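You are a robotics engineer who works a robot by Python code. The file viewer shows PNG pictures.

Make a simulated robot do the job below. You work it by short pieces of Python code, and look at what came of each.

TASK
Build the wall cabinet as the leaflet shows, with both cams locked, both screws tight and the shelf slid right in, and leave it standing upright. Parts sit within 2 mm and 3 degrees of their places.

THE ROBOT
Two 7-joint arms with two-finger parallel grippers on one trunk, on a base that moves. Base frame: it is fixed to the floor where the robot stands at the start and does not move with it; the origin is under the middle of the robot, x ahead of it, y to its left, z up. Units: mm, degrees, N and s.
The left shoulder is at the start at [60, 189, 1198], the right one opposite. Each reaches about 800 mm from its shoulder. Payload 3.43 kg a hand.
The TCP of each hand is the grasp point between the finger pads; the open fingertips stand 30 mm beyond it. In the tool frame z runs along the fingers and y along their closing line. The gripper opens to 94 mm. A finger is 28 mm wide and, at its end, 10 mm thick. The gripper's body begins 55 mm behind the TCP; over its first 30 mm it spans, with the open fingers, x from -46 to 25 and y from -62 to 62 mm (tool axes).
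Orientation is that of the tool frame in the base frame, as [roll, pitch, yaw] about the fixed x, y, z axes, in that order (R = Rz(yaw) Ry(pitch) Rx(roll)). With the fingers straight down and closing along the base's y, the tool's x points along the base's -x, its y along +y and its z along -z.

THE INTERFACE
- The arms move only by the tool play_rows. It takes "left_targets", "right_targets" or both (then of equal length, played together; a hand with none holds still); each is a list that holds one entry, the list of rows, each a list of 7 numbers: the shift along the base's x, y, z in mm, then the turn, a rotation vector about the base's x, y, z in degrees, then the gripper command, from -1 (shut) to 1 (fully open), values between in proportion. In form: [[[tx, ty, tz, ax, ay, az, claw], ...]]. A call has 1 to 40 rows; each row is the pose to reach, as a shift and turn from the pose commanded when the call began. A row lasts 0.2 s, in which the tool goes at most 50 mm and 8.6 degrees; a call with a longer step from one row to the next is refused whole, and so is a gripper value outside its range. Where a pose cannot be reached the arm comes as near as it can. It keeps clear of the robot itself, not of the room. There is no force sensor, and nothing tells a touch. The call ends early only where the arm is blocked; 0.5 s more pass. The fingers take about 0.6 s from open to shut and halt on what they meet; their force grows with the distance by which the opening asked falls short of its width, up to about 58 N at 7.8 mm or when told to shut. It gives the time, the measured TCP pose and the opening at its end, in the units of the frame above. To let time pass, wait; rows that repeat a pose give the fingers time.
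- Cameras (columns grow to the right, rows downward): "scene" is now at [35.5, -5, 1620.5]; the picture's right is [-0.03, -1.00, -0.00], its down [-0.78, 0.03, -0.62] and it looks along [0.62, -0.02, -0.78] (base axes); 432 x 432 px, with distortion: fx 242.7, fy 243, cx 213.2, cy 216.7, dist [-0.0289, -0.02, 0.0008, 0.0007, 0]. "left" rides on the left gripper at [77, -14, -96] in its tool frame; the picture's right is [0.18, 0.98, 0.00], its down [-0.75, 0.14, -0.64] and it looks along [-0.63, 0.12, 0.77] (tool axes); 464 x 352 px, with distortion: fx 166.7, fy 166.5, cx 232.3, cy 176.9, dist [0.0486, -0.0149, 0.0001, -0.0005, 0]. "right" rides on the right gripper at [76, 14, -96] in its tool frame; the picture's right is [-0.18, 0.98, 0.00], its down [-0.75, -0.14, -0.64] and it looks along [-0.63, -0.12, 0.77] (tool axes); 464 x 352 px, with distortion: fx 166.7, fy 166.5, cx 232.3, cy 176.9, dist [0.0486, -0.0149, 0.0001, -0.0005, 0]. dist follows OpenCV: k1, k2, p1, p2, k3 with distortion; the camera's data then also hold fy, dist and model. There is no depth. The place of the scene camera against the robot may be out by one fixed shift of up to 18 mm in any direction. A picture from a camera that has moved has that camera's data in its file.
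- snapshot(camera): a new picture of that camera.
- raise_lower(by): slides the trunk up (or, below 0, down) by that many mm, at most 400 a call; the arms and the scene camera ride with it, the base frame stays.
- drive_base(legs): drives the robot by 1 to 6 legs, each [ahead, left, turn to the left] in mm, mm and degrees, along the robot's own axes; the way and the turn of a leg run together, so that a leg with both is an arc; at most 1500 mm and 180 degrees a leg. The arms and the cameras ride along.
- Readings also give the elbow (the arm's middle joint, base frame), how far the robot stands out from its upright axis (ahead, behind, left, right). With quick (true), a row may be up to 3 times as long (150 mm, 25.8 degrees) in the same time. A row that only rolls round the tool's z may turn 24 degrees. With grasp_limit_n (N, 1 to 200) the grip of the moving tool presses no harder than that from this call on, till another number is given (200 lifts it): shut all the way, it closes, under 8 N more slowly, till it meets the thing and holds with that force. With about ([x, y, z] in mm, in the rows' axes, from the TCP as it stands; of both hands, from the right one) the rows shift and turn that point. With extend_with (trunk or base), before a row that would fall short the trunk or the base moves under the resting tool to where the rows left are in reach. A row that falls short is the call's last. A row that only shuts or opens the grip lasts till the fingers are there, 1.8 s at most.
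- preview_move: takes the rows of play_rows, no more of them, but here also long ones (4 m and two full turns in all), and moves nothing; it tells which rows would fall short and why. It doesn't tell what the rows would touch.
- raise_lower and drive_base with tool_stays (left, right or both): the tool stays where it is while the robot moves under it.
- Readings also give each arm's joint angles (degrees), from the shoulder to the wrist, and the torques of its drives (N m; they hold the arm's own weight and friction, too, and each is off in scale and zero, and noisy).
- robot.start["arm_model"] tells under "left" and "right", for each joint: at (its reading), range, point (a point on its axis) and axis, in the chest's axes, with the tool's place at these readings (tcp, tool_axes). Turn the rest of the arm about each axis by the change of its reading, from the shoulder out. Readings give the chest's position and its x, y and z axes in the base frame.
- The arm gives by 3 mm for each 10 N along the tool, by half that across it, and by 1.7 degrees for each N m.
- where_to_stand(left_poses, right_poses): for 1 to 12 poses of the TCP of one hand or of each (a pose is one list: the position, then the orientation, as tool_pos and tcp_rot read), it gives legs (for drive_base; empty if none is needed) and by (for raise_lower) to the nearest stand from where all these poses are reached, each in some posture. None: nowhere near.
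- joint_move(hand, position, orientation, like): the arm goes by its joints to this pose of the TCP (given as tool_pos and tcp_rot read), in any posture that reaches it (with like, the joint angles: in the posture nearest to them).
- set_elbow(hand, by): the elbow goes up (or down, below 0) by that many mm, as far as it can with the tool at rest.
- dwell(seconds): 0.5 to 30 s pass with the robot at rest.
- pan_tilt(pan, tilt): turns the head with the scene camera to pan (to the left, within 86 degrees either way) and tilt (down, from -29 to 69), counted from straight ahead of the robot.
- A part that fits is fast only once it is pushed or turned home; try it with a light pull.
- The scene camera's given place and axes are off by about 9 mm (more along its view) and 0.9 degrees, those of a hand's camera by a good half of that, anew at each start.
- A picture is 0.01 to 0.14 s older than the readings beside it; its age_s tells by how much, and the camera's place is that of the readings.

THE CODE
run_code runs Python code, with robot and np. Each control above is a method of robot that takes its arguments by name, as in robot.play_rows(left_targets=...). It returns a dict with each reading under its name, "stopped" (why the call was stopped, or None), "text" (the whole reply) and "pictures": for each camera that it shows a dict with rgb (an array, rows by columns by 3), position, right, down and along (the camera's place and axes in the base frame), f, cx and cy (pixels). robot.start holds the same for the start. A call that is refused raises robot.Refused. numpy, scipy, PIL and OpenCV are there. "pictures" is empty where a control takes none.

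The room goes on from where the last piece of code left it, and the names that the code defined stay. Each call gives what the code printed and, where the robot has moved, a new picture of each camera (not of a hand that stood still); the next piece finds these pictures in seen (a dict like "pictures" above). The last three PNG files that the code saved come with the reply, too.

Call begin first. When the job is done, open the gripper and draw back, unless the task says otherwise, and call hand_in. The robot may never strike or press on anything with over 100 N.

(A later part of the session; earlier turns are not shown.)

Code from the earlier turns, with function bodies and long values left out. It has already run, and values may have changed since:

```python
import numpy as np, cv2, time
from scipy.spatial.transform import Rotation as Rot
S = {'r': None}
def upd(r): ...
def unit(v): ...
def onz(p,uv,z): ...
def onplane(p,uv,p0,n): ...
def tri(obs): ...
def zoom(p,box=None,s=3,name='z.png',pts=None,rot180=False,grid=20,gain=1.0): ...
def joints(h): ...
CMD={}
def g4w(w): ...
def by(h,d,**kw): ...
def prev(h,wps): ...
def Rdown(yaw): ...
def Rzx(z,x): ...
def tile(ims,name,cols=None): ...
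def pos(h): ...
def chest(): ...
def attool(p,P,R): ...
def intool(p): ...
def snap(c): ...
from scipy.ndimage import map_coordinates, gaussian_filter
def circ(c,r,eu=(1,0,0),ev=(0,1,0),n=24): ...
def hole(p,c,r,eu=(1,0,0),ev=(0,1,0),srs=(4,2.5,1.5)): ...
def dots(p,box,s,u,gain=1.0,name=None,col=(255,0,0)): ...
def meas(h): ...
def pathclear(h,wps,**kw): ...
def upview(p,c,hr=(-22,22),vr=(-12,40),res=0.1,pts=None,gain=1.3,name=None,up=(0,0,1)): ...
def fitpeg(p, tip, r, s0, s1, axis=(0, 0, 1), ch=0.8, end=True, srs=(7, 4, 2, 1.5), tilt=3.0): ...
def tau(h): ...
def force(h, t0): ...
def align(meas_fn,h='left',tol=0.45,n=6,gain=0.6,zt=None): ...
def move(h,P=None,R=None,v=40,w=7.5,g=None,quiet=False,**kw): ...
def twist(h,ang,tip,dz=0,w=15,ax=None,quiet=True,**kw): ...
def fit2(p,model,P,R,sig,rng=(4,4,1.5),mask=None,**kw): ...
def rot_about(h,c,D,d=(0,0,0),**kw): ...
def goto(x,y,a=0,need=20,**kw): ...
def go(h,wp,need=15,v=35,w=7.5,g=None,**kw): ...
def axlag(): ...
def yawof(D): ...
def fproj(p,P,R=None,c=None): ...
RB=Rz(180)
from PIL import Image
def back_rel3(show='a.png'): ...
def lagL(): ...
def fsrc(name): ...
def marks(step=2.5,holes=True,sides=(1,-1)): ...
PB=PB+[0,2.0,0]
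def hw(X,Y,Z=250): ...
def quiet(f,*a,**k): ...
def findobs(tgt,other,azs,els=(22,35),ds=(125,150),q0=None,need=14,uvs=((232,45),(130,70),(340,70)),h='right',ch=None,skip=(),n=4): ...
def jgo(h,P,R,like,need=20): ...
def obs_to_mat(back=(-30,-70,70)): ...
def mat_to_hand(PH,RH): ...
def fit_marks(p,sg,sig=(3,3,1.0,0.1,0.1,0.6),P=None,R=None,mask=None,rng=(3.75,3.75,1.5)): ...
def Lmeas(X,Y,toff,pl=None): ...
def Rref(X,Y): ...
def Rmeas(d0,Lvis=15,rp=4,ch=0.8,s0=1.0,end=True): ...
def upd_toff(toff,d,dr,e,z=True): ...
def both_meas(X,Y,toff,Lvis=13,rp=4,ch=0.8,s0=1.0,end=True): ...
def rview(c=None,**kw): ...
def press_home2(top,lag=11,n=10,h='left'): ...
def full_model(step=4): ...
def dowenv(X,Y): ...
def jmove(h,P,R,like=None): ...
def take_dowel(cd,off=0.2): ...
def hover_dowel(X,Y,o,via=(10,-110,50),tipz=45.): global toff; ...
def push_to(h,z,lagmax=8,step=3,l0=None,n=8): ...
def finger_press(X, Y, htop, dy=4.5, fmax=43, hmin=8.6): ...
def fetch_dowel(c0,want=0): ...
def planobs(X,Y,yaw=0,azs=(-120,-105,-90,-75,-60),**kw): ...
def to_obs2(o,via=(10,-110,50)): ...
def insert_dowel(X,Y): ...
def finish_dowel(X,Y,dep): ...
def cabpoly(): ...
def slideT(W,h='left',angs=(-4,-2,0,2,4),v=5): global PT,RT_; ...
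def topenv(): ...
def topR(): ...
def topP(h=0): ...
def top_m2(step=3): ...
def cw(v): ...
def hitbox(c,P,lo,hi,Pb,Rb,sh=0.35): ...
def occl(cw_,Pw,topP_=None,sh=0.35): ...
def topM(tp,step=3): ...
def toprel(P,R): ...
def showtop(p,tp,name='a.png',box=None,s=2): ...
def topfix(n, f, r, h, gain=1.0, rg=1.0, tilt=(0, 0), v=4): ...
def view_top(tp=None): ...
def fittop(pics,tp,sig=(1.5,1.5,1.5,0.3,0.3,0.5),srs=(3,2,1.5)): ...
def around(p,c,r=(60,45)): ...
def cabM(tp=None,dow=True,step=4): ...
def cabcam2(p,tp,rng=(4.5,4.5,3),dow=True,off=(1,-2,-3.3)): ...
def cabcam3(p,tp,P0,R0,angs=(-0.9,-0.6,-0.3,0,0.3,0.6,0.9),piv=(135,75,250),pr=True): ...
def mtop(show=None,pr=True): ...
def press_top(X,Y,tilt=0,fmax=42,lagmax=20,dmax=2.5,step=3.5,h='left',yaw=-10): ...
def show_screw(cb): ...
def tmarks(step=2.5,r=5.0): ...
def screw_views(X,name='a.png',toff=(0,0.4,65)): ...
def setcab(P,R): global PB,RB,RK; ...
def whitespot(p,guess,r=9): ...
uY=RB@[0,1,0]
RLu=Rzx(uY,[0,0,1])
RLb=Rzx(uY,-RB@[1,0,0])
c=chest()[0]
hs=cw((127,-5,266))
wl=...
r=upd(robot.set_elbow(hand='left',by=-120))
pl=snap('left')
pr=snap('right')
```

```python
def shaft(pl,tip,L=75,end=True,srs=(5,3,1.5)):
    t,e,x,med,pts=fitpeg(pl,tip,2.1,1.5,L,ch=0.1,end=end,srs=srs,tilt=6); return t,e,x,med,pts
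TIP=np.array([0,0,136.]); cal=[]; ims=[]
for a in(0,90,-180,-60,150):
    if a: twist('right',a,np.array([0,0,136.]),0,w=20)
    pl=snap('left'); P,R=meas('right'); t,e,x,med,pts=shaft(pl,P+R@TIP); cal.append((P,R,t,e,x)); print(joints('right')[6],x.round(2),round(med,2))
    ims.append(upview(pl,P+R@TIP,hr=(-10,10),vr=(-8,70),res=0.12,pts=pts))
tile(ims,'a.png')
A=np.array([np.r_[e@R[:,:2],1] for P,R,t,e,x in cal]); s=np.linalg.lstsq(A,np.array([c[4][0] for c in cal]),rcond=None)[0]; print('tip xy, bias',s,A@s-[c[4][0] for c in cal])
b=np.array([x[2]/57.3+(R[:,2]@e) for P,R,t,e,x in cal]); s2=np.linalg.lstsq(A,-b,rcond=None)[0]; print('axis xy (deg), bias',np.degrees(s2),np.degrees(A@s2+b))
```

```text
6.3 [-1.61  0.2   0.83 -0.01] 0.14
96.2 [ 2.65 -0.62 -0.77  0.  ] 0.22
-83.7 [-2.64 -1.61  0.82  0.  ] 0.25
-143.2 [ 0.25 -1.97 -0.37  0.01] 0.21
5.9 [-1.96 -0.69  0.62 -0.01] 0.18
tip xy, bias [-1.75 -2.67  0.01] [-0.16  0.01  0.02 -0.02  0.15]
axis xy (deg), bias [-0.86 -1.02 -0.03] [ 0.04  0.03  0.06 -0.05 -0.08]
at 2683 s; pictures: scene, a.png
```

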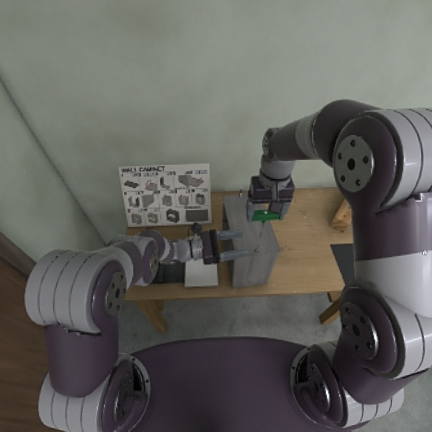

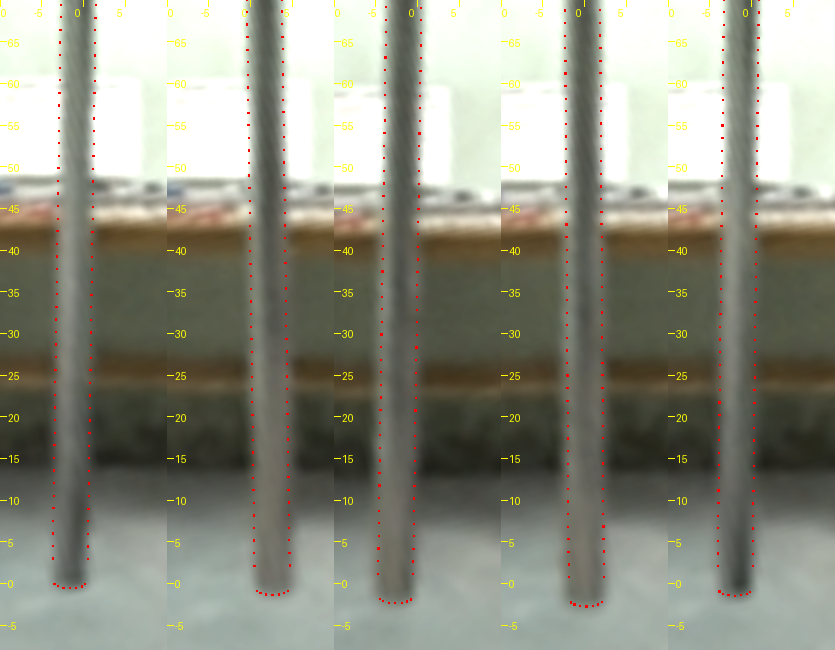

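```python
TIP=np.array([-1.75,-2.67,136.5])
def keyR(yaw):
    R=Rdown(yaw); a=R@unit(TIP); return Rot.align_vectors([[0,0,-1.]],[a])[0].as_matrix()@R
def headpx(p,g,r=4.9):
    c,rr,md=hole(p,g,r,srs=(3,2,1.5)); return c,rr
HD=hs+[0,0,30.]
move('right',HD+[0,0,16]-keyR(0)@TIP,keyR(0),v=8,w=2,quiet=True)
pl=snap('left'); pr=snap('right')
cl_,r1=headpx(pl,HD+[0,0,-1]); cr_,r2=headpx(pr,HD); print(cl_,r1,cr_,r2)
HDm,res=tri([(pl,fproj(pl,cl_[None])[0]),(pr,fproj(pr,cr_[None])[0])]); print(HDm,res); T=pr['tp']+pr['tR']@TIP; print(T)
def keyviews(pl,pr,H,T,name='a.png'):
    u=fproj(pr,np.r_[circ(H,4.9)[0],[H],circ(T,2.1,n=10)[0]]); m=fproj(pr,H[None])[0]
    return tile([upview(pl,H,hr=(-12,12),vr=(-10,24),res=0.06,pts=np.r_[circ(H,4.9)[0],circ(T,2.1,n=10)[0]],gain=1.0),dots(pr,(m[0]-9,m[1]-7,m[0]+9,m[1]+17),23,u,1.2)],name)
keyviews(pl,pr,HDm,T)
```

```text
[ 503.45  -78.66 1131.5 ] 5.44612406327159 [ 505.54  -78.14 1132.5 ] 4.701169858697662
[ 504.45  -77.91 1132.46] [array([-0.77, -0.5 ]), array([ 0.02, -0.82])]
[ 500.99  -78.21 1147.02]
at 2684 s; pictures: scene, right, a.png
```

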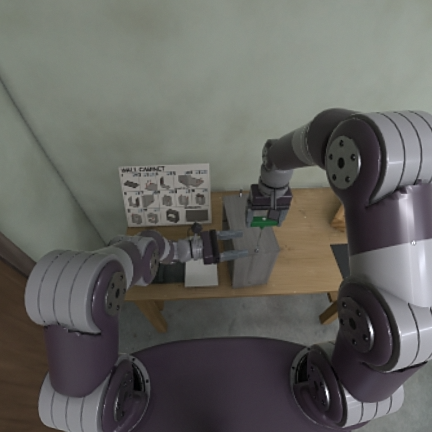

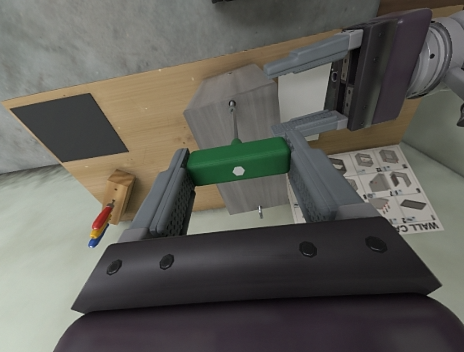

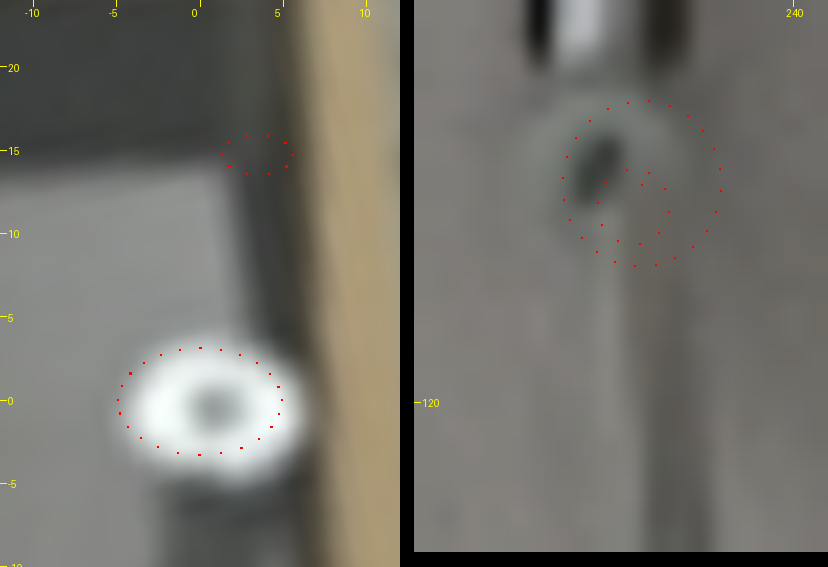

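```python
def darkspot(p,uv,r=1.9,it=4):
    g=p['rgb'].astype(float).mean(2); uv=np.array(uv,float); o=np.arange(-3,3.01,0.25); U,V=np.meshgrid(o,o); D=np.hypot(U,V)
    for k in range(it):
        I=map_coordinates(g,[uv[1]+V,uv[0]+U],order=1); ring=np.median(I[(D>r)&(D<r+0.6)]); w=np.clip(ring-I,0,None)*(D<=r); w=np.clip(w-0.3*w.max(),0,None)
        uv=uv+np.array([(w*U).sum(),(w*V).sum()])/w.sum()
    return uv
q=intool(pr); print('tip px by model',fproj(q,TIP[None]))
HD=np.array([503.6,-80.,1132.]); obs=[]; ims=[]
for yw in(0,90,0,-90):
    R=keyR(yw); P0,R0=CMD['right']
    if not obs: move('right',HD+[0,0,36]-R@TIP,R,v=10,quiet=True)
    else: twist('right',-(yw-ylast),TIP,0,w=20)
    ylast=yw; p=snap('right'); u0=fproj(p,HD[None])[0]; u=darkspot(p,u0,1.6); obs.append((p,u)); print(yw,(u-u0).round(2),onz(p,[u],1132)[0].round(2),(p['tp']+p['tR']@TIP).round(1))
    ims.append(dots(p,(u0[0]-8,u0[1]-8,u0[0]+8,u0[1]+20),16,np.array([u,fproj(intool(p),TIP[None])[0]]),1.3))
tile(ims,'a.png'); print(tri(obs))
pl=snap('left'); ul=darkspot(pl,fproj(pl,HD[None])[0],2.0); print(onz(pl,[ul],1132),tri(obs+[(pl,ul)]))
```

```text
tip px by model [[233.04 111.51]]
0 [-0.71 -0.21] [ 503.1  -81.  1132. ] [ 499.9  -81.3 1167.2]
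90 [-1.02 -0.85] [ 504.87  -81.47 1132.  ] [ 500.4  -81.1 1167.6]
0 [ 0.15 -1.12] [ 502.05  -79.51 1132.  ] [ 499.1  -78.3 1165.8]
-90 [-0.7   0.24] [ 502.51  -80.15 1132.  ] [ 498.2  -78.5 1166.7]
(array([ 503.55,  -80.57, 1129.33]), [array([ 0.29, -0.29]), array([ 0.95, -0.08]), array([-0.56,  0.61]), array([ 0.66, -0.37])])
[[ 503.67  -77.63 1132.  ]] (array([ 503.52,  -80.58, 1129.85]), [array([ 0.28, -0.21]), array([0.97, 0.01]), array([-0.57,  0.7 ]), array([ 0.65, -0.25]), array([0.1 , 0.17])])
at 2689 s; pictures: scene, right, a.png
```

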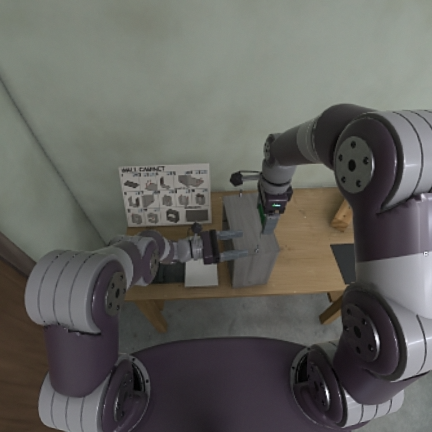

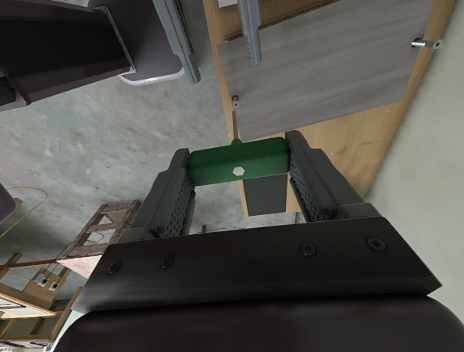

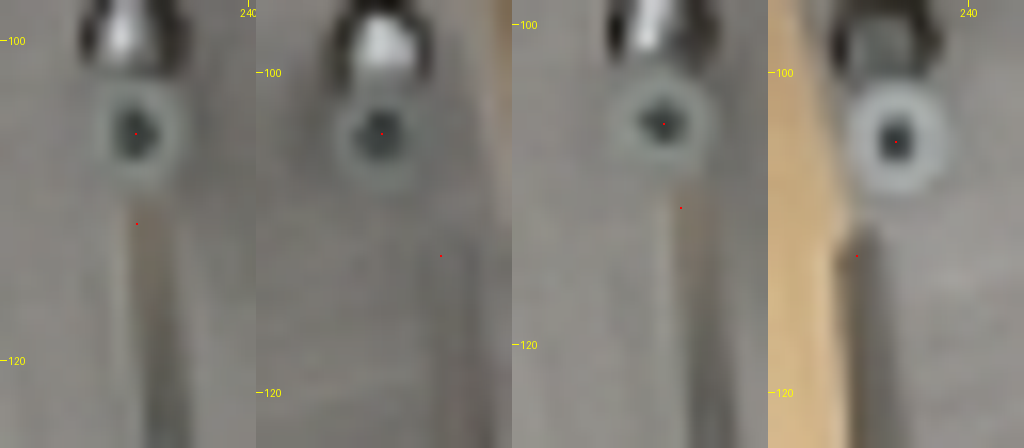

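```python
twist('right',-90,TIP,0,w=20)
def rcab(pr):
    P,R,i=fit2(pr,tmarks(),*S.get('rc',(PB,RB)),(3,3,0.5,0.1,0.1,0.6),(3.75,3.75,0.75)); S['rc']=(np.r_[P[:2],S['zc']],RB); return P,R,i
def headcal(X,hz=30.):
    S.pop('rc',None); S['zc']=834.0; S['rc']=(np.r_[PB[:2],834.0],RB)
    pr=snap('right'); P,R,i=rcab(pr); g=P+R@[X,-5,266+hz]; u=darkspot(pr,fproj(pr,g[None])[0],1.6); H=onz(pr,[u],g[2])[0]
    S['Hc']=R.T@(H-P); pl=snap('left'); ul=darkspot(pl,fproj(pl,H[None])[0],2.0)
    S['HL']=onplane(pl,[ul],H,unit(np.r_[(H-pl['position'])[:2],0]))[0]; S['pl0']=pl; print('head in cab',S['Hc'].round(2),i['inl'],i['n'],'left sees',(S['HL']-H).round(1))
def keyrel(show=None):
    pr=snap('right'); P,R,i=rcab(pr); T=pr['tp']+pr['tR']@TIP; d=T-(P+R@S['Hc'])
    pl=attool(snap('left'),S['pl0']['tp'],S['pl0']['tR']); H=S['HL']
    t,e,x,med,pts=fitpeg(pl,H+d,2.1,max(8,25-d[2]),80,ch=0.1,end=False,srs=(4,2.5,1.5),tilt=1.0)
    r=d+e*((t-H-d)@e); print('d',r.round(2),'| R',d.round(1),'tilt',round(x[2],2),round(med,2),i['inl'],i['n'])
    if show: upview(pl,H,hr=(-12,12),vr=(-10,30),res=0.06,pts=np.r_[pts,circ(H,4.9)[0],circ(H+r,2.1,n=10)[0]],gain=1.0).save(show)
    return r
headcal(127); d=keyrel()
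by('right',[-d[0],-d[1],18-d[2]],v=6,quiet=True); headcal(127)
d=align(keyrel,h='right',zt=4,tol=0.4,gain=0.55,n=9); keyrel('a.png')
```

```text
head in cab [126.26  -4.35 296.  ] 173 207 left sees [-0.7 -0.  -1.9]
d [-3.68  0.25 36.  ] | R [-3.4  0.2 36. ] tilt 0.01 0.17 177 208
head in cab [126.26  -4.27 296.  ] 197 219 left sees [-0.2 -0.  -1.7]
d [-0.28  0.28 17.7 ] | R [-0.2  0.3 17.7] tilt 0.04 0.14 192 213
d [ 0.41 -0.25  6.78] | R [ 0.3 -0.2  6.8] tilt 0.12 0.11 203 221
d [-0.19  0.21  4.62] | R [-0.1  0.2  4.6] tilt 0.06 0.12 197 215
d [-0.23  0.2   4.62] | R [-0.1  0.2  4.6] tilt 0.02 0.11 192 207
at 2694 s; pictures: scene, right, a.png
```

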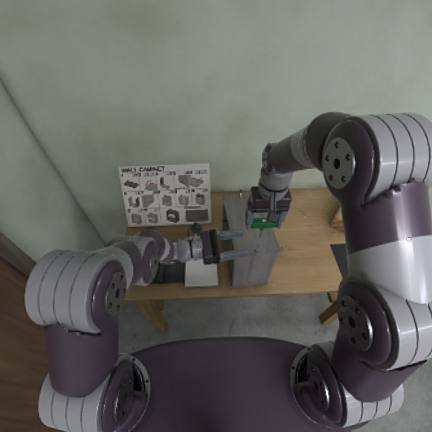

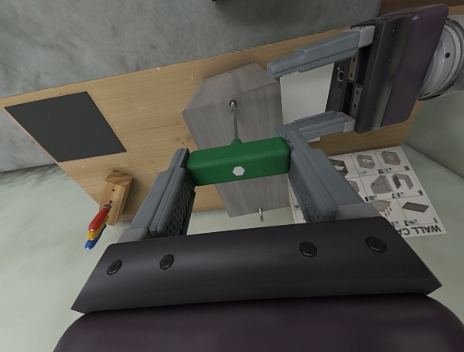

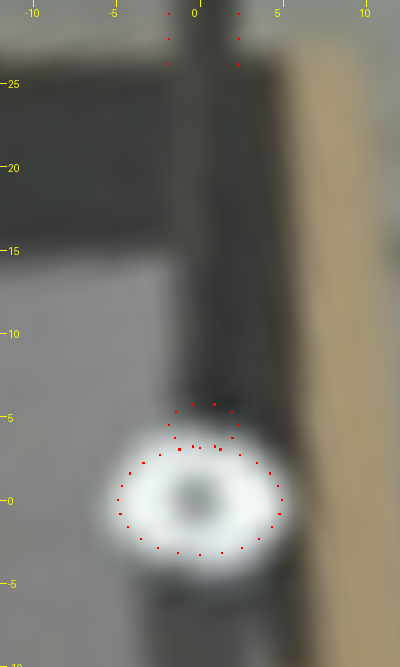

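```python
def lk(vr=(-34,16),hr=(-9,9)): return upview(attool(snap('left'),S['pl0']['tp'],S['pl0']['tR']),S['HL'],hr=hr,vr=vr,res=0.08,gain=1.0)
L0=axlag(); t0=tau('right'); ims=[]
for k in range(7):
    by('right',[0,0,-2],v=1,quiet=True); lag=axlag()-L0; print('lag',round(lag,1),force('right',t0).round(),end=' '); d=keyrel(); ims.append(lk())
    if lag>3: break
tile(ims[-5:],'a.png')
```

```text
lag -0.1 [-4. -1.  1.] d [-0.17 -0.01  2.11] | R [-0.1 -0.   2.1] tilt 0.11 0.12 201 218
lag 0.5 [-2. -1.  1.] d [0.01 0.44 0.48] | R [0.  0.4 0.5] tilt 0.1 0.1 198 220
lag 2.6 [ 2. -2. -6.] d [ 0.77  0.4  -0.2 ] | R [ 0.3  0.4 -0.2] tilt 0.12 0.15 195 213
lag 4.4 [-1.  0. -8.] d [ 1.12  0.63 -0.28] | R [ 0.8  0.6 -0.3] tilt 0.17 0.14 195 217
at 2697 s; pictures: scene, right, left, a.png
```

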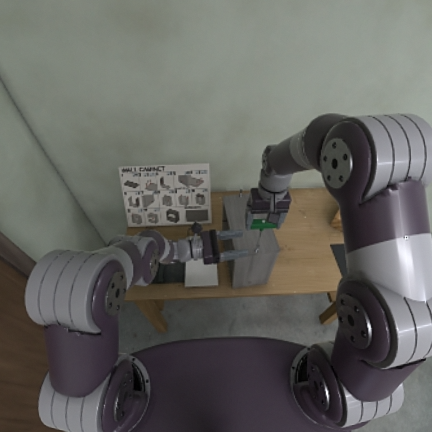

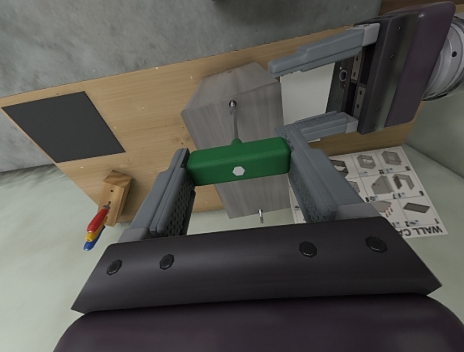

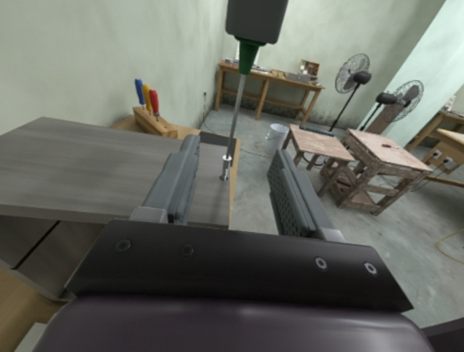

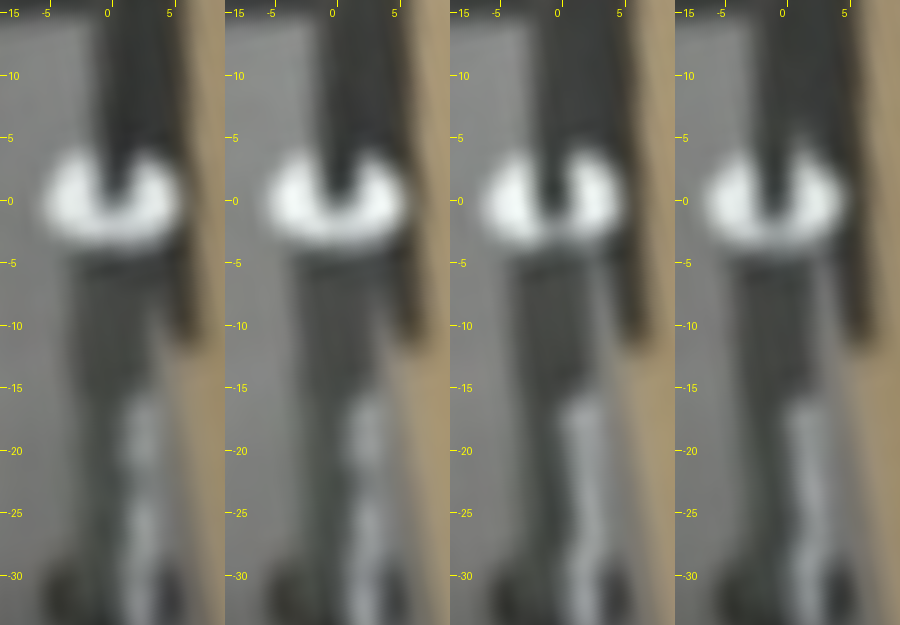

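```python
ims=[]
for k in range(6):
    twist('right',12,TIP,0,w=4); print('j7',joints('right')[6],'tau7',tau('right')[6],'lag',round(axlag()-L0,1),end=' '); d=keyrel(); ims.append(lk())
tile(ims,'a.png')
```

```text
j7 16.2 tau7 0.05 lag 1.2 d [ 0.73  0.11 -3.1 ] | R [ 0.4  0.1 -3.1] tilt -0.25 0.14 153 179
j7 27.6 tau7 -0.02 lag 0.7 d [ 1.02  0.07 -3.4 ] | R [ 0.7  0.1 -3.4] tilt -0.07 0.23 163 184
j7 39.9 tau7 0.28 lag 0.3 d [ 0.94  0.   -3.71] | R [ 2.5  0.  -3.7] tilt -0.07 0.27 156 181
j7 52.2 tau7 0.29 lag 0.3 d [ 1.04 -0.62 -3.42] | R [-0.1 -0.6 -3.4] tilt 0.14 0.12 158 176
j7 64.4 tau7 0.27 lag -0.1 d [ 1.16 -0.27 -3.8 ] | R [ 0.1 -0.3 -3.8] tilt 0.22 0.16 186 192
j7 76.8 tau7 0.2 lag -0.6 d [ 0.58 -0.47 -4.08] | R [-0.5 -0.5 -4.1] tilt -0.18 0.11 185 211
at 2704 s; pictures: scene, right, left, a.png
```

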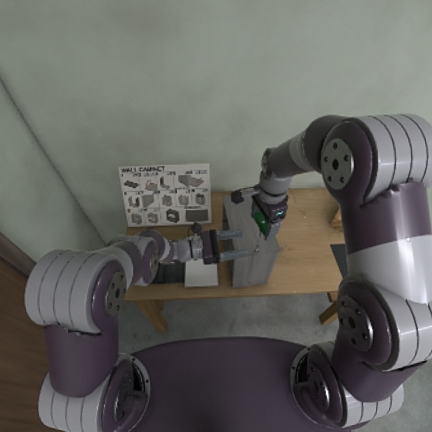

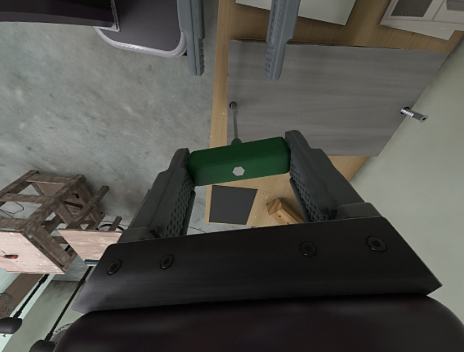

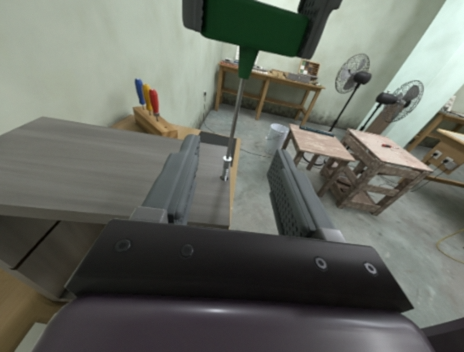

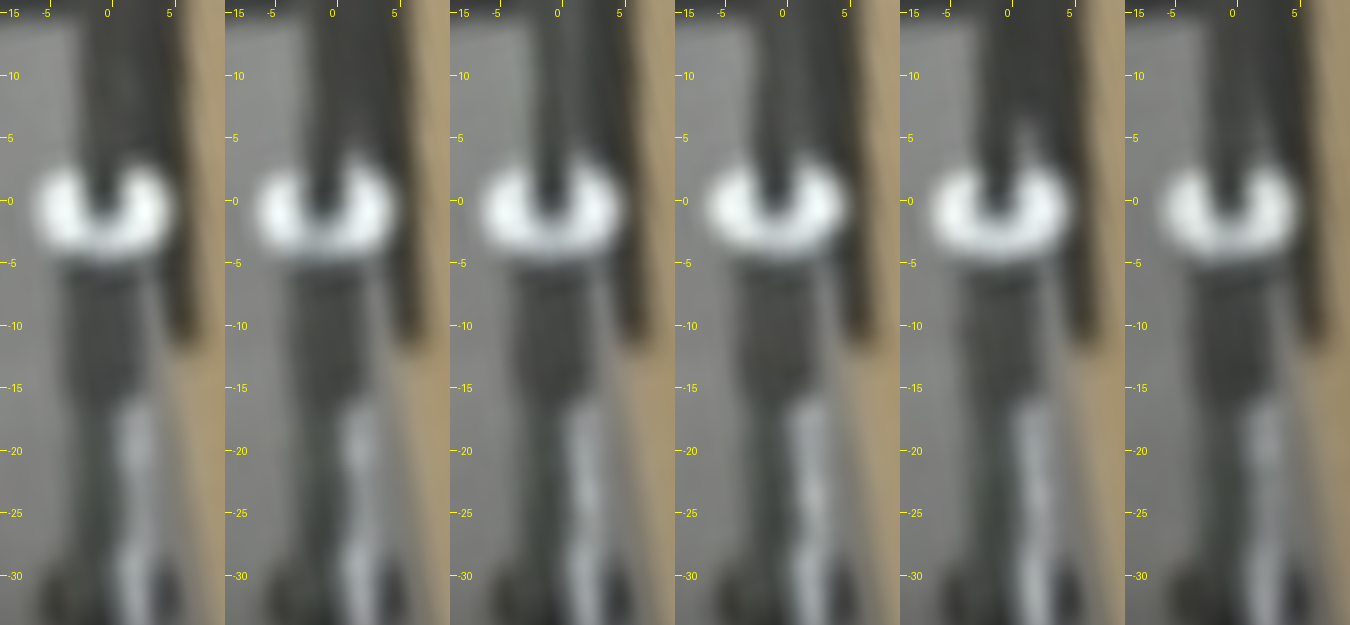

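```python
by('right',[-0.5,0.3,-3.5],v=2,quiet=True); print('lag',round(axlag()-L0,1)); keyrel(); ims=[lk()]
for k in range(2):
    twist('right',40,TIP,0.35,w=8); print('j7',joints('right')[6],'tau7',tau('right')[6],'lag',round(axlag()-L0,1),end=' '); d=keyrel()
ims.append(lk())
for k in range(3):
    twist('right',-15,TIP,0,w=5); print('j7',joints('right')[6],'tau7',tau('right')[6],'lag',round(axlag()-L0,1),end=' '); d=keyrel()
ims.append(lk()); tile(ims,'a.png')
```

```text
lag 4.1
d [ 1.22 -0.09 -3.6 ] | R [-0.8 -0.1 -3.6] tilt 0.05 0.11 182 213
j7 117.4 tau7 0.28 lag 3.4 d [ 1.37  0.65 -4.04] | R [-0.9  0.7 -4. ] tilt -0.06 0.06 145 153
j7 158.8 tau7 0.29 lag 3.6 d [ 0.79  1.16 -4.53] | R [-1.3  1.2 -4.5] tilt -0.01 0.29 125 130
j7 144.2 tau7 -0.2 lag 3.1 d [ 0.81  0.84 -4.23] | R [-1.2  0.9 -4.2] tilt -0.1 0.19 123 127
j7 128.7 tau7 -0.24 lag 3.5 d [ 1.17  0.46 -4.06] | R [-1.1  0.5 -4.1] tilt 0.08 0.14 145 154
j7 113.0 tau7 -0.08 lag 2.8 d [ 1.83  0.4  -4.61] | R [-0.8  0.4 -4.6] tilt 0.33 0.12 158 165
at 2710 s; pictures: scene, right, left, a.png
```

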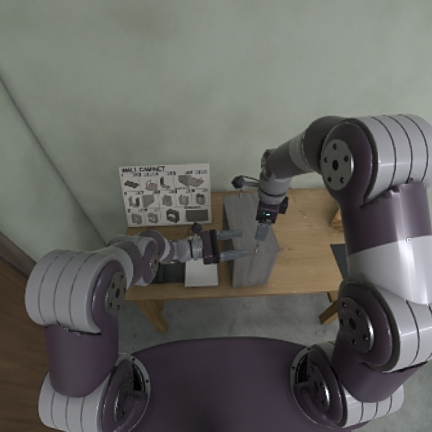

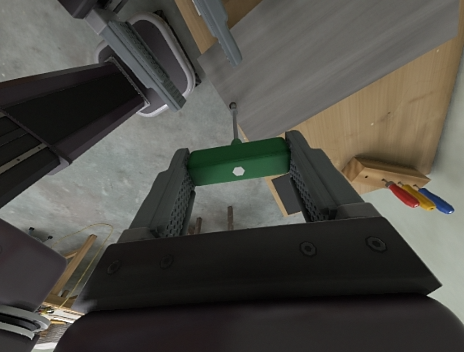

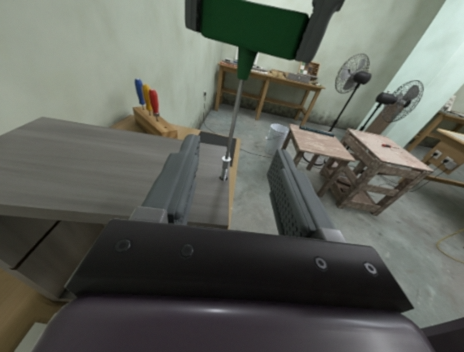

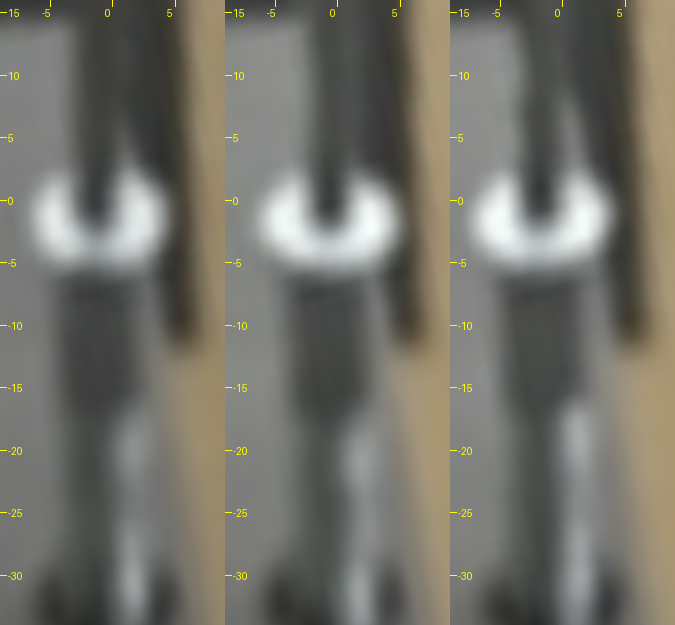

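```python
def tipz():
    P,R=meas('right'); return (P+R@TIP)[2]-(S['zc']+266)
def drive_key(hi=160,lagt=3.5,part=55,tmax=0.9,w=11,pitch=3.0):
    out=[]
    while joints('right')[6]<hi-3:
        a=min(part,hi-joints('right')[6]); lag=axlag()-L0
        twist('right',a,TIP,pitch*a/360+0.6*(lagt-lag),w=w); t7=tau('right')[6]; out.append((round(joints('right')[6]),t7,round(float(tipz()),1),round(float(axlag()-L0),1)))
        if abs(t7)>tmax: print(out); return True
    print(out); return False
def unkey(up=21):
    twist('right',-3,TIP,0,w=3); z=tipz(); by('right',[0,0,max(0,axlag()-L0)+4],v=3,quiet=True); by('right',[0,0,up-4],v=8,quiet=True); return z
def rekey(X,hz,back=312):
    global L0
    twist('right',-back,TIP,0,w=22)
    quiet(headcal,X,hz); d=quiet(align,keyrel,h='right',zt=3.5,tol=0.45,gain=0.55,n=10); print('  head',S['Hc'].round(1),'d',d.round(2))
    assert np.linalg.norm(d[:2])<0.8 and abs(S['Hc'][0]-X)<2.5 and abs(S['Hc'][1]+5)<2.5
    L0=axlag(); by('right',[0,0,-d[2]-4.5],v=2,quiet=True); zs=[tipz()]
    for k in range(5):
        twist('right',16,TIP,max(0,0.6*(3.0-(axlag()-L0))),w=5); zs.append(tipz())
        if zs[-1]<hz-2.0: break
    print('  in',np.round(np.array(zs)-hz,1)); assert zs[-1]<hz-2.0
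drive_key(); z=unkey(); hz=z+3.2; print('hz',hz); v1=lk()
rekey(127,hz); v2=lk(); drive_key(); tile([v1,v2,lk()],'a.png')
```

```text
[(161, np.float64(0.32), 27.2, 4.6)]
hz 30.10829410112451
  head [127.4  -5.3 296.1] d [-0.17  0.05  3.7 ]
  in [-1.8 -3.3]
[(-83, np.float64(0.35), 26.6, 2.6), (-30, np.float64(0.36), 26.5, 3.5), (24, np.float64(0.35), 25.5, 2.9), (80, np.float64(0.4), 25.4, 3.7), (136, np.float64(0.33), 25.7, 4.3), (161, np.float64(0.4), 24.4, 2.8)]
at 2731 s; pictures: scene, right, a.png
```

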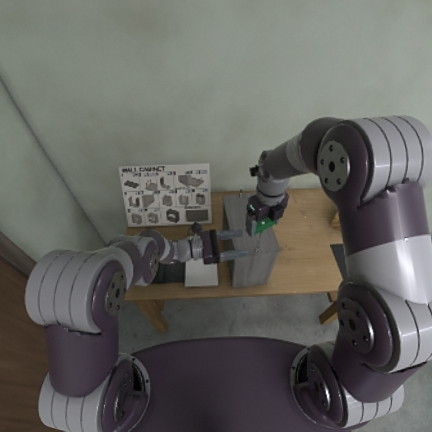

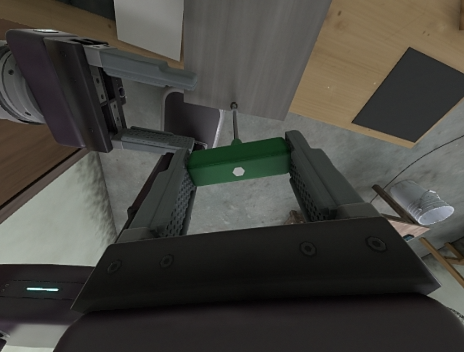

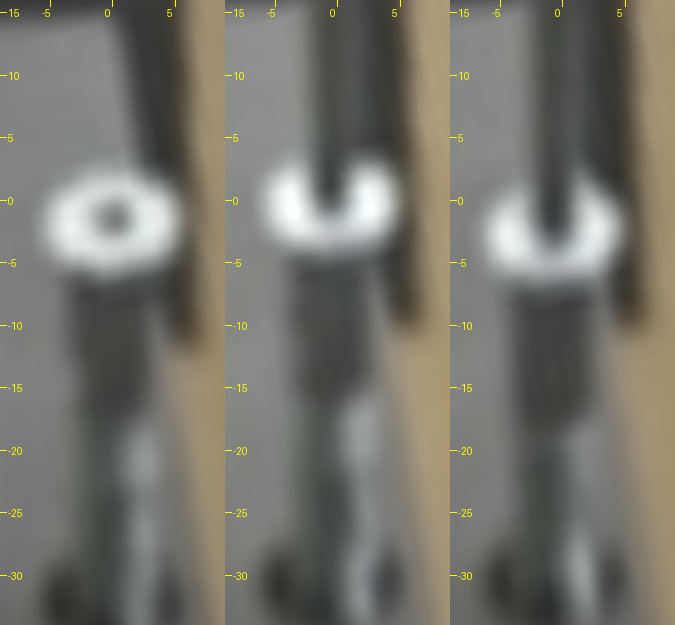

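```python
def cycles(X,n,zstop=1.0,tmax=0.9):
    ims=[]
    try:
        for k in range(n):
            if tipz()<zstop: break
            z=unkey(); hz=z+3.2; print('hz',round(hz,1)); rekey(X,hz); done=drive_key(tmax=tmax); ims.append(lk())
            if done: break
    finally:
        ims.append(lk()); tile(ims[-6:],'a.png')
def drive_key(hi=160,lagt=3.5,part=55,tmax=0.9,w=11,pitch=3.0):
    out=[]; done=False
    while joints('right')[6]<hi-3 and not done:
        a=min(part,hi-joints('right')[6]); lag=axlag()-L0
        twist('right',a,TIP,pitch*a/360+0.6*(lagt-lag),w=w); t7=float(tau('right')[6]); out.append(f'{joints("right")[6]:.0f}:{t7:.2f}/{tipz():.1f}'); done=abs(t7)>tmax
    print('  ',*out); return done
cycles(127,4)
```

```text
hz 27.7
  head [127.5  -5.3 293.7] d [-0.32  0.08  3.74]
  in [-1.9 -3.2]
   -84:0.33/24.6 -30:0.51/23.2 24:0.43/22.5 80:0.45/22.7 136:0.54/22.2 161:0.47/21.8
hz 24.8
  head [127.2  -5.2 290.8] d [ 0.27 -0.18  3.47]
  in [-0.   0.5 -1.  -0.4 -2.6]
   -36:0.42/21.6 18:0.53/21.6 73:0.51/20.2 129:0.48/20.2 161:0.58/20.1
hz 23.3
  head [127.1  -5.2 289.3] d [-0.41  0.11  4.09]
  in [-0.5 -0.1 -0.  -1.  -1.3 -0.4]
Traceback (most recent call last):
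  File "code412", line 16, in <module>
    cycles(127,4)
    ~~~~~~^^^^^^^
  File "code412", line 6, in cycles
    z=unkey(); hz=z+3.2; print('hz',round(hz,1)); rekey(X,hz); done=drive_key(tmax=tmax); ims.append(lk())
                                                  ~~~~~^^^^^^
  File "code411", line 21, in rekey
    print('  in',np.round(np.array(zs)-hz,1)); assert zs[-1]<hz-2.0
                                                      ^^^^^^^^^^^^^
AssertionError
at 2790 s; pictures: scene, right, a.png
```

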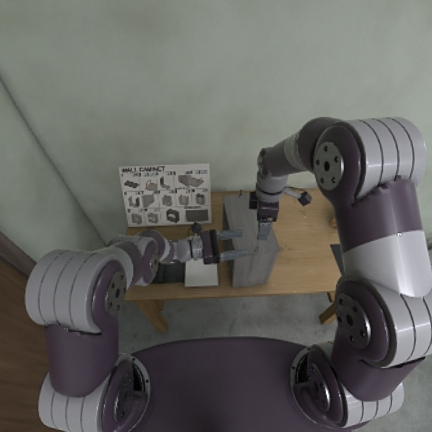

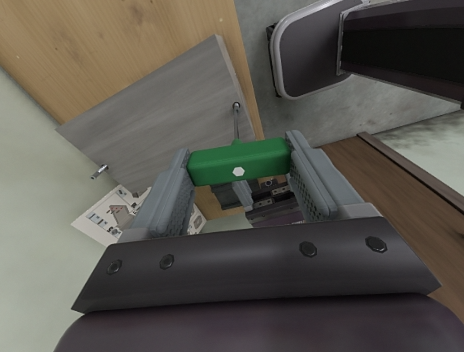

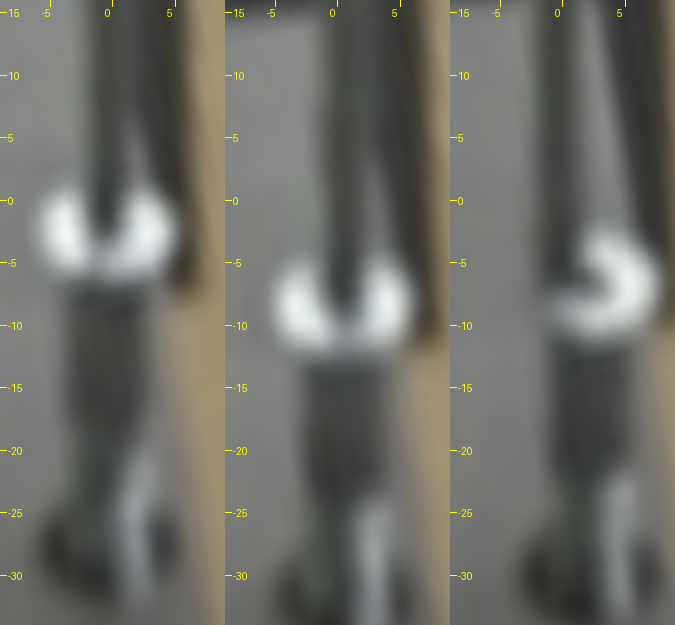

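```python
def brightdisc(p,uv,r=11):
    g=p['rgb'].astype(float).mean(2); o=np.arange(-r,r+.01,0.25); U,V=np.meshgrid(o,o); I=map_coordinates(g,[uv[1]+V,uv[0]+U],order=1)
    m=(I>0.5*(I.max()+np.median(I))).astype(np.uint8); cs,_=cv2.findContours(m,cv2.RETR_EXTERNAL,cv2.CHAIN_APPROX_NONE); c=max(cs,key=cv2.contourArea); M=cv2.moments(cv2.convexHull(c))
    return np.array(uv)+np.array([M['m10'],M['m01']])/M['m00']*0.25-r
USEL=True
def headcal(X,hz=30.):
    S['rc']=(np.r_[PB[:2],S['zc']],RB)
    pr=snap('right'); P,R,i=rcab(pr); g=P+R@[X,-5,266+hz]; u=darkspot(pr,fproj(pr,g[None])[0],1.6); H=onz(pr,[u],g[2])[0]
    S['Hc']=R.T@(H-P); S['cabR']=(P,R); S['prh']=(pr,u)
    if USEL:
        pl=snap('left'); ul=darkspot(pl,brightdisc(pl,fproj(pl,H[None])[0]),2.0)
        S['HL']=onplane(pl,[ul],H,unit(np.r_[(H-pl['position'])[:2],0]))[0]; S['pl0']=pl
def keyrel(show=None):
    pr=snap('right'); P,R,i=rcab(pr); T=pr['tp']+pr['tR']@TIP; d=T-(P+R@S['Hc']); S['dR']=d
    if not USEL: return d
    pl=attool(snap('left'),S['pl0']['tp'],S['pl0']['tR']); H=S['HL']
    t,e,x,med,pts=fitpeg(pl,H+d,2.1,max(8,25-d[2]),80,ch=0.1,end=False,srs=(4,2.5,1.5),tilt=1.0)
    r=d+e*((t-H-d)@e); print('d',r.round(2),'| R',d.round(1),'tilt',round(x[2],2),round(med,2),i['inl'],i['n'])
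    return r
def rekey(X,hz,back=None):
    global L0
    twist('right',-(312 if back is None else back),TIP,0,w=22)
    quiet(headcal,X,hz); d=quiet(align,keyrel,h='right',zt=3.5,tol=0.45,gain=0.55,n=10); print('  head',S['Hc'].round(1),'d',d.round(2),'R',S['dR'].round(2),'cab',(S['cabR'][0]-PB)[:2].round(1),round(yawof(S['cabR'][1]@RB.T),1))
    assert np.linalg.norm(d[:2])<0.8 and abs(S['Hc'][0]-X)<2.5 and abs(S['Hc'][1]+5)<2.5
    L0=axlag(); by('right',[0,0,-d[2]-4.5],v=2,quiet=True); zs=[tipz()]
    for k in range(5):
        twist('right',16,TIP,max(0,0.6*(3.0-(axlag()-L0))),w=5); zs.append(tipz())
        if zs[-1]<hz-2.0: break
    print('  in',np.round(np.array(zs)-hz,1)); assert zs[-1]<hz-2.0
by('right',[0,0,22],v=6,quiet=True)
rekey(127,23.3,back=joints('right')[6]+152); drive_key(); cycles(127,2)
```

```text
head [126.9  -5.3 289.3] d [-0.02 -0.07  4.02] R [ 0.44 -0.06  4.02] cab [-1.  -0.6] 0.2
  in [-0.9 -0.3 -0.8  0.2 -2.6]
   -35:0.45/19.8 20:0.64/18.7 74:0.66/18.3 130:0.54/18.0 161:0.46/17.7
hz 21.0
  head [127.1  -4.9 287. ] d [0.08 0.41 3.26] R [0.75 0.42 3.26] cab [-1.  -1.1] 0.1
  in [-0.2  0.  -0.4 -0.4  0.1 -3.6]
   -21:0.69/17.1 34:0.63/16.8 89:0.70/17.0 145:0.64/14.9 160:0.67/15.6
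hz 18.4
  head [127.4  -5.  284.4] d [ 0.34 -0.06  3.11] R [ 1.19 -0.05  3.11] cab [-0.3 -1.2] 0.0
  in [ 0.3  0.3 -0.3 -0.1 -2.8]
   -36:0.78/14.7 17:0.72/15.2 73:0.74/14.7 129:0.63/13.8 161:0.49/13.4
at 2853 s; pictures: scene, right, left, a.png
```

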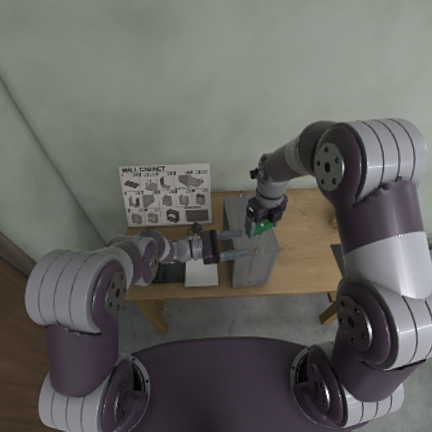

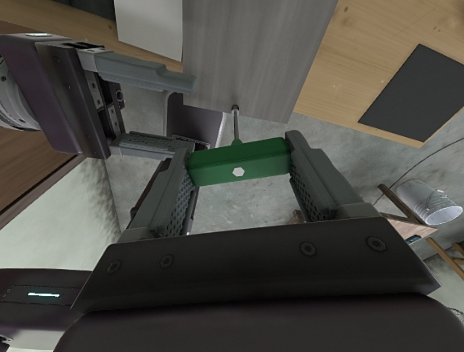

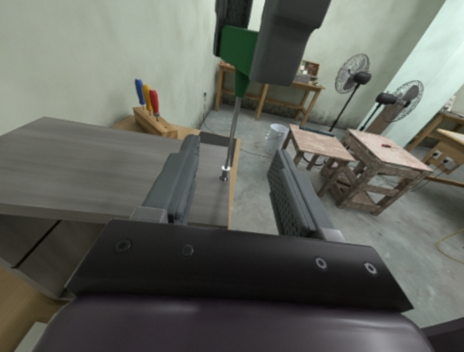

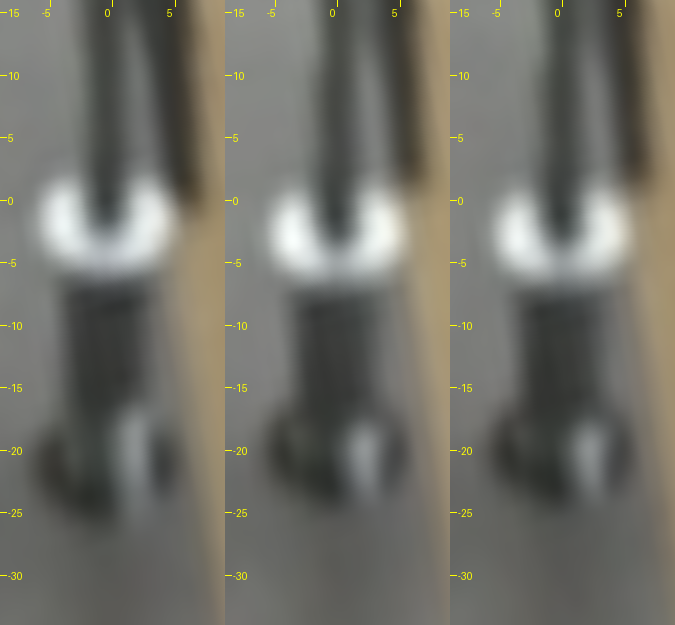

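```python
def tipcal(total=312,n=4):
    global TIP
    cal=[]
    for k in range(n+1):
        if k: twist('right',-total/n,TIP,0,w=22)
        pl=snap('left'); P,R=meas('right'); t,e,x,med,pts=fitpeg(pl,P+R@TIP,2.1,12,75,ch=0.1,end=False,srs=(5,3,1.5),tilt=6); cal.append((P,R,t,e,x))
    A=np.array([np.r_[e@R[:,:2],1] for P,R,t,e,x in cal]); y=np.array([c[4][0] for c in cal]); s=np.linalg.lstsq(A,y,rcond=None)[0]
    print('tip change',s.round(2),'res',(A@s-y).round(2),'tilts',[round(c[4][2],1) for c in cal]); return s
z=unkey(); hz=z+3.2; s=tipcal(320); print(hz,joints('right')[6],S['r']['right_grip_width'])
pr=snap('right'); zoom(pr,(205,95,270,185),8,'a.png',grid=10,gain=1.2)
```

```text
tip change [ 0.98 -0.95  0.94] res [ 2.35 -2.92  2.84 -2.04 -0.23] tilts [np.float64(-0.4), np.float64(-6.8), np.float64(-0.1), np.float64(-1.6), np.float64(-0.6)]
16.98470507432894 -159.4 74.8
at 2860 s; pictures: scene, right, left, a.png
```

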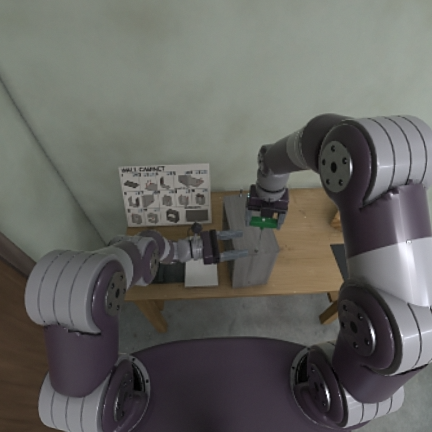

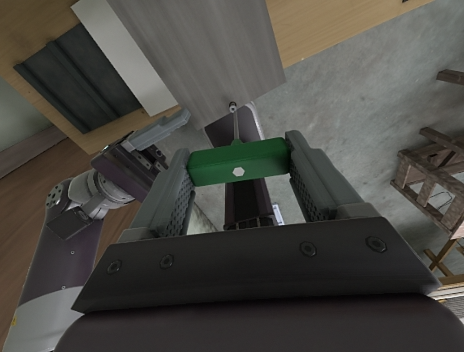

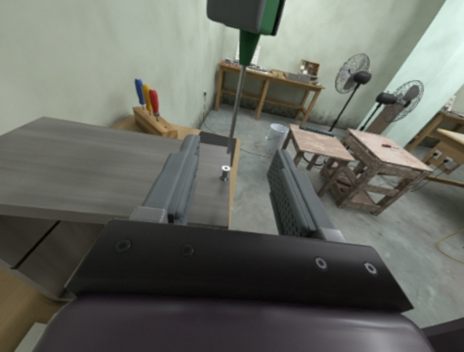

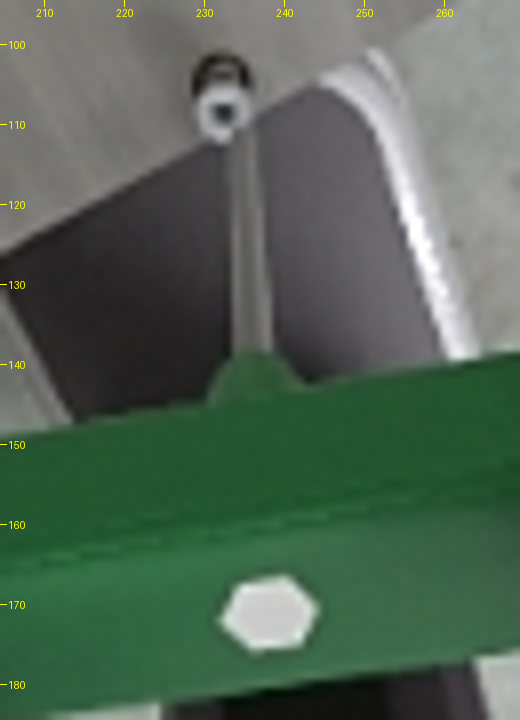

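```python
def tipcal(angs,z=None):
    global TIP
    cal=[]; ims=[]
    for a in angs:
        if a: twist('right',a,TIP,0,w=22)
        pl=snap('left'); P,R=meas('right'); best=None
        for dy in(0,-2,2):
            o=fitpeg(pl,P+R@TIP+[dy,0,0],2.1,15,75,ch=0.1,end=False,srs=(3,2,1.5),tilt=2)
            if best is None or o[3]+0.05*abs(o[2][2])<best[3]+0.05*abs(best[2][2]): best=o
        t,e,x,med,pts=best; cal.append((P,R,(t-P-R@TIP)@e,e,x)); ims.append(upview(pl,P+R@TIP,hr=(-10,10),vr=(-8,75),res=0.14,pts=pts))
    A=np.array([np.r_[e@R[:,:2],1] for P,R,t,e,x in cal]); y=np.array([c[2] for c in cal]); s=np.linalg.lstsq(A,y,rcond=None)[0]
    print('tip change',s.round(2),'res',(A@s-y).round(2),'tilts',[round(float(c[4][2]),1) for c in cal]); tile(ims,'a.png'); return s
by('right',[0,0,32],v=8,quiet=True)
TIP=np.array([-1.0,-0.5,136.5])
s=tipcal((0,80,80,80,-240))
```

```text
tip change [-0.95 -0.3  -0.84] res [-0.25  0.18 -0.18  0.13  0.12] tilts [-0.5, 0.5, 1.0, 0.1, -0.5]
at 2869 s; pictures: scene, right, a.png
```

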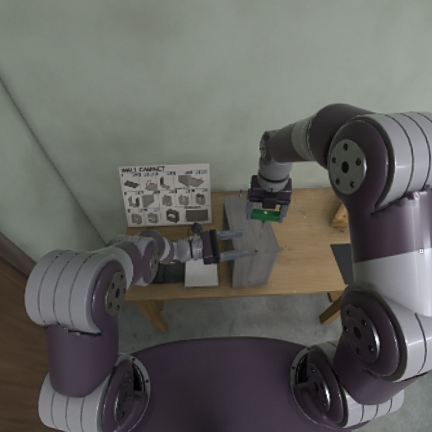

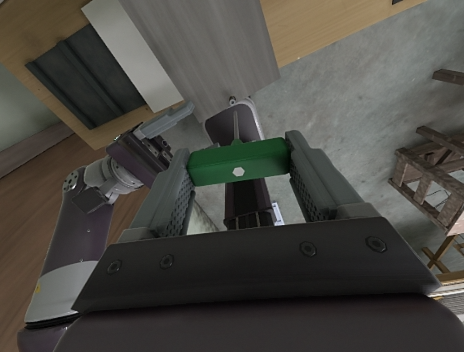

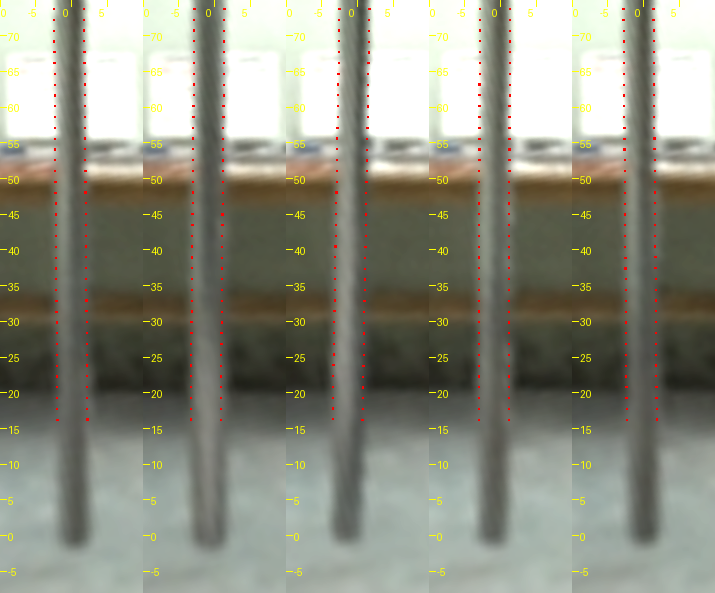

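```python
TIP=TIP+[s[0],s[1],0]
def tipy():
    q=intool(snap('right')); t,e,x,med,pts=fitpeg(q,TIP,2.1,4,75,axis=-unit(TIP),ch=0.1,end=False,srs=(2.5,1.5,1.5),tilt=1.0); return (t-TIP)@e,e,med,x[2]
print(tipy())
def upright():
    P,R=CMD['right']; a=R@unit(TIP); D=Rot.align_vectors([[0,0,-1.]],[a])[0].as_matrix(); rot_about('right',P+R@TIP,D,v=3,w=0.5,quiet=True)
upright(); by('right',[0,0,-32],v=8,quiet=True); print(tipy())
rekey(127,17.0,back=0.01); drive_key(); lk().save('a.png')
```

```text
(np.float64(-0.47746365724194667), array([ 0.11, -0.99, -0.  ]), 0.22403993197222183, np.float64(0.14757175119866783))
(np.float64(-0.5496198853169478), array([ 0.11, -0.99, -0.  ]), 0.23075550053062704, np.float64(0.24937022931606317))
  head [127.   -5.1 283. ] d [-0.03 -0.2   4.29] R [ 0.03 -0.2   4.29] cab [-1.5 -0.7] -0.1
  in [-0.7 -4. ]
   -90:0.81/12.8 -36:0.69/13.2 18:0.75/12.7 72:0.88/12.1 128:0.65/12.0 161:0.89/11.1
at 2884 s; pictures: scene, right, left, a.png
```

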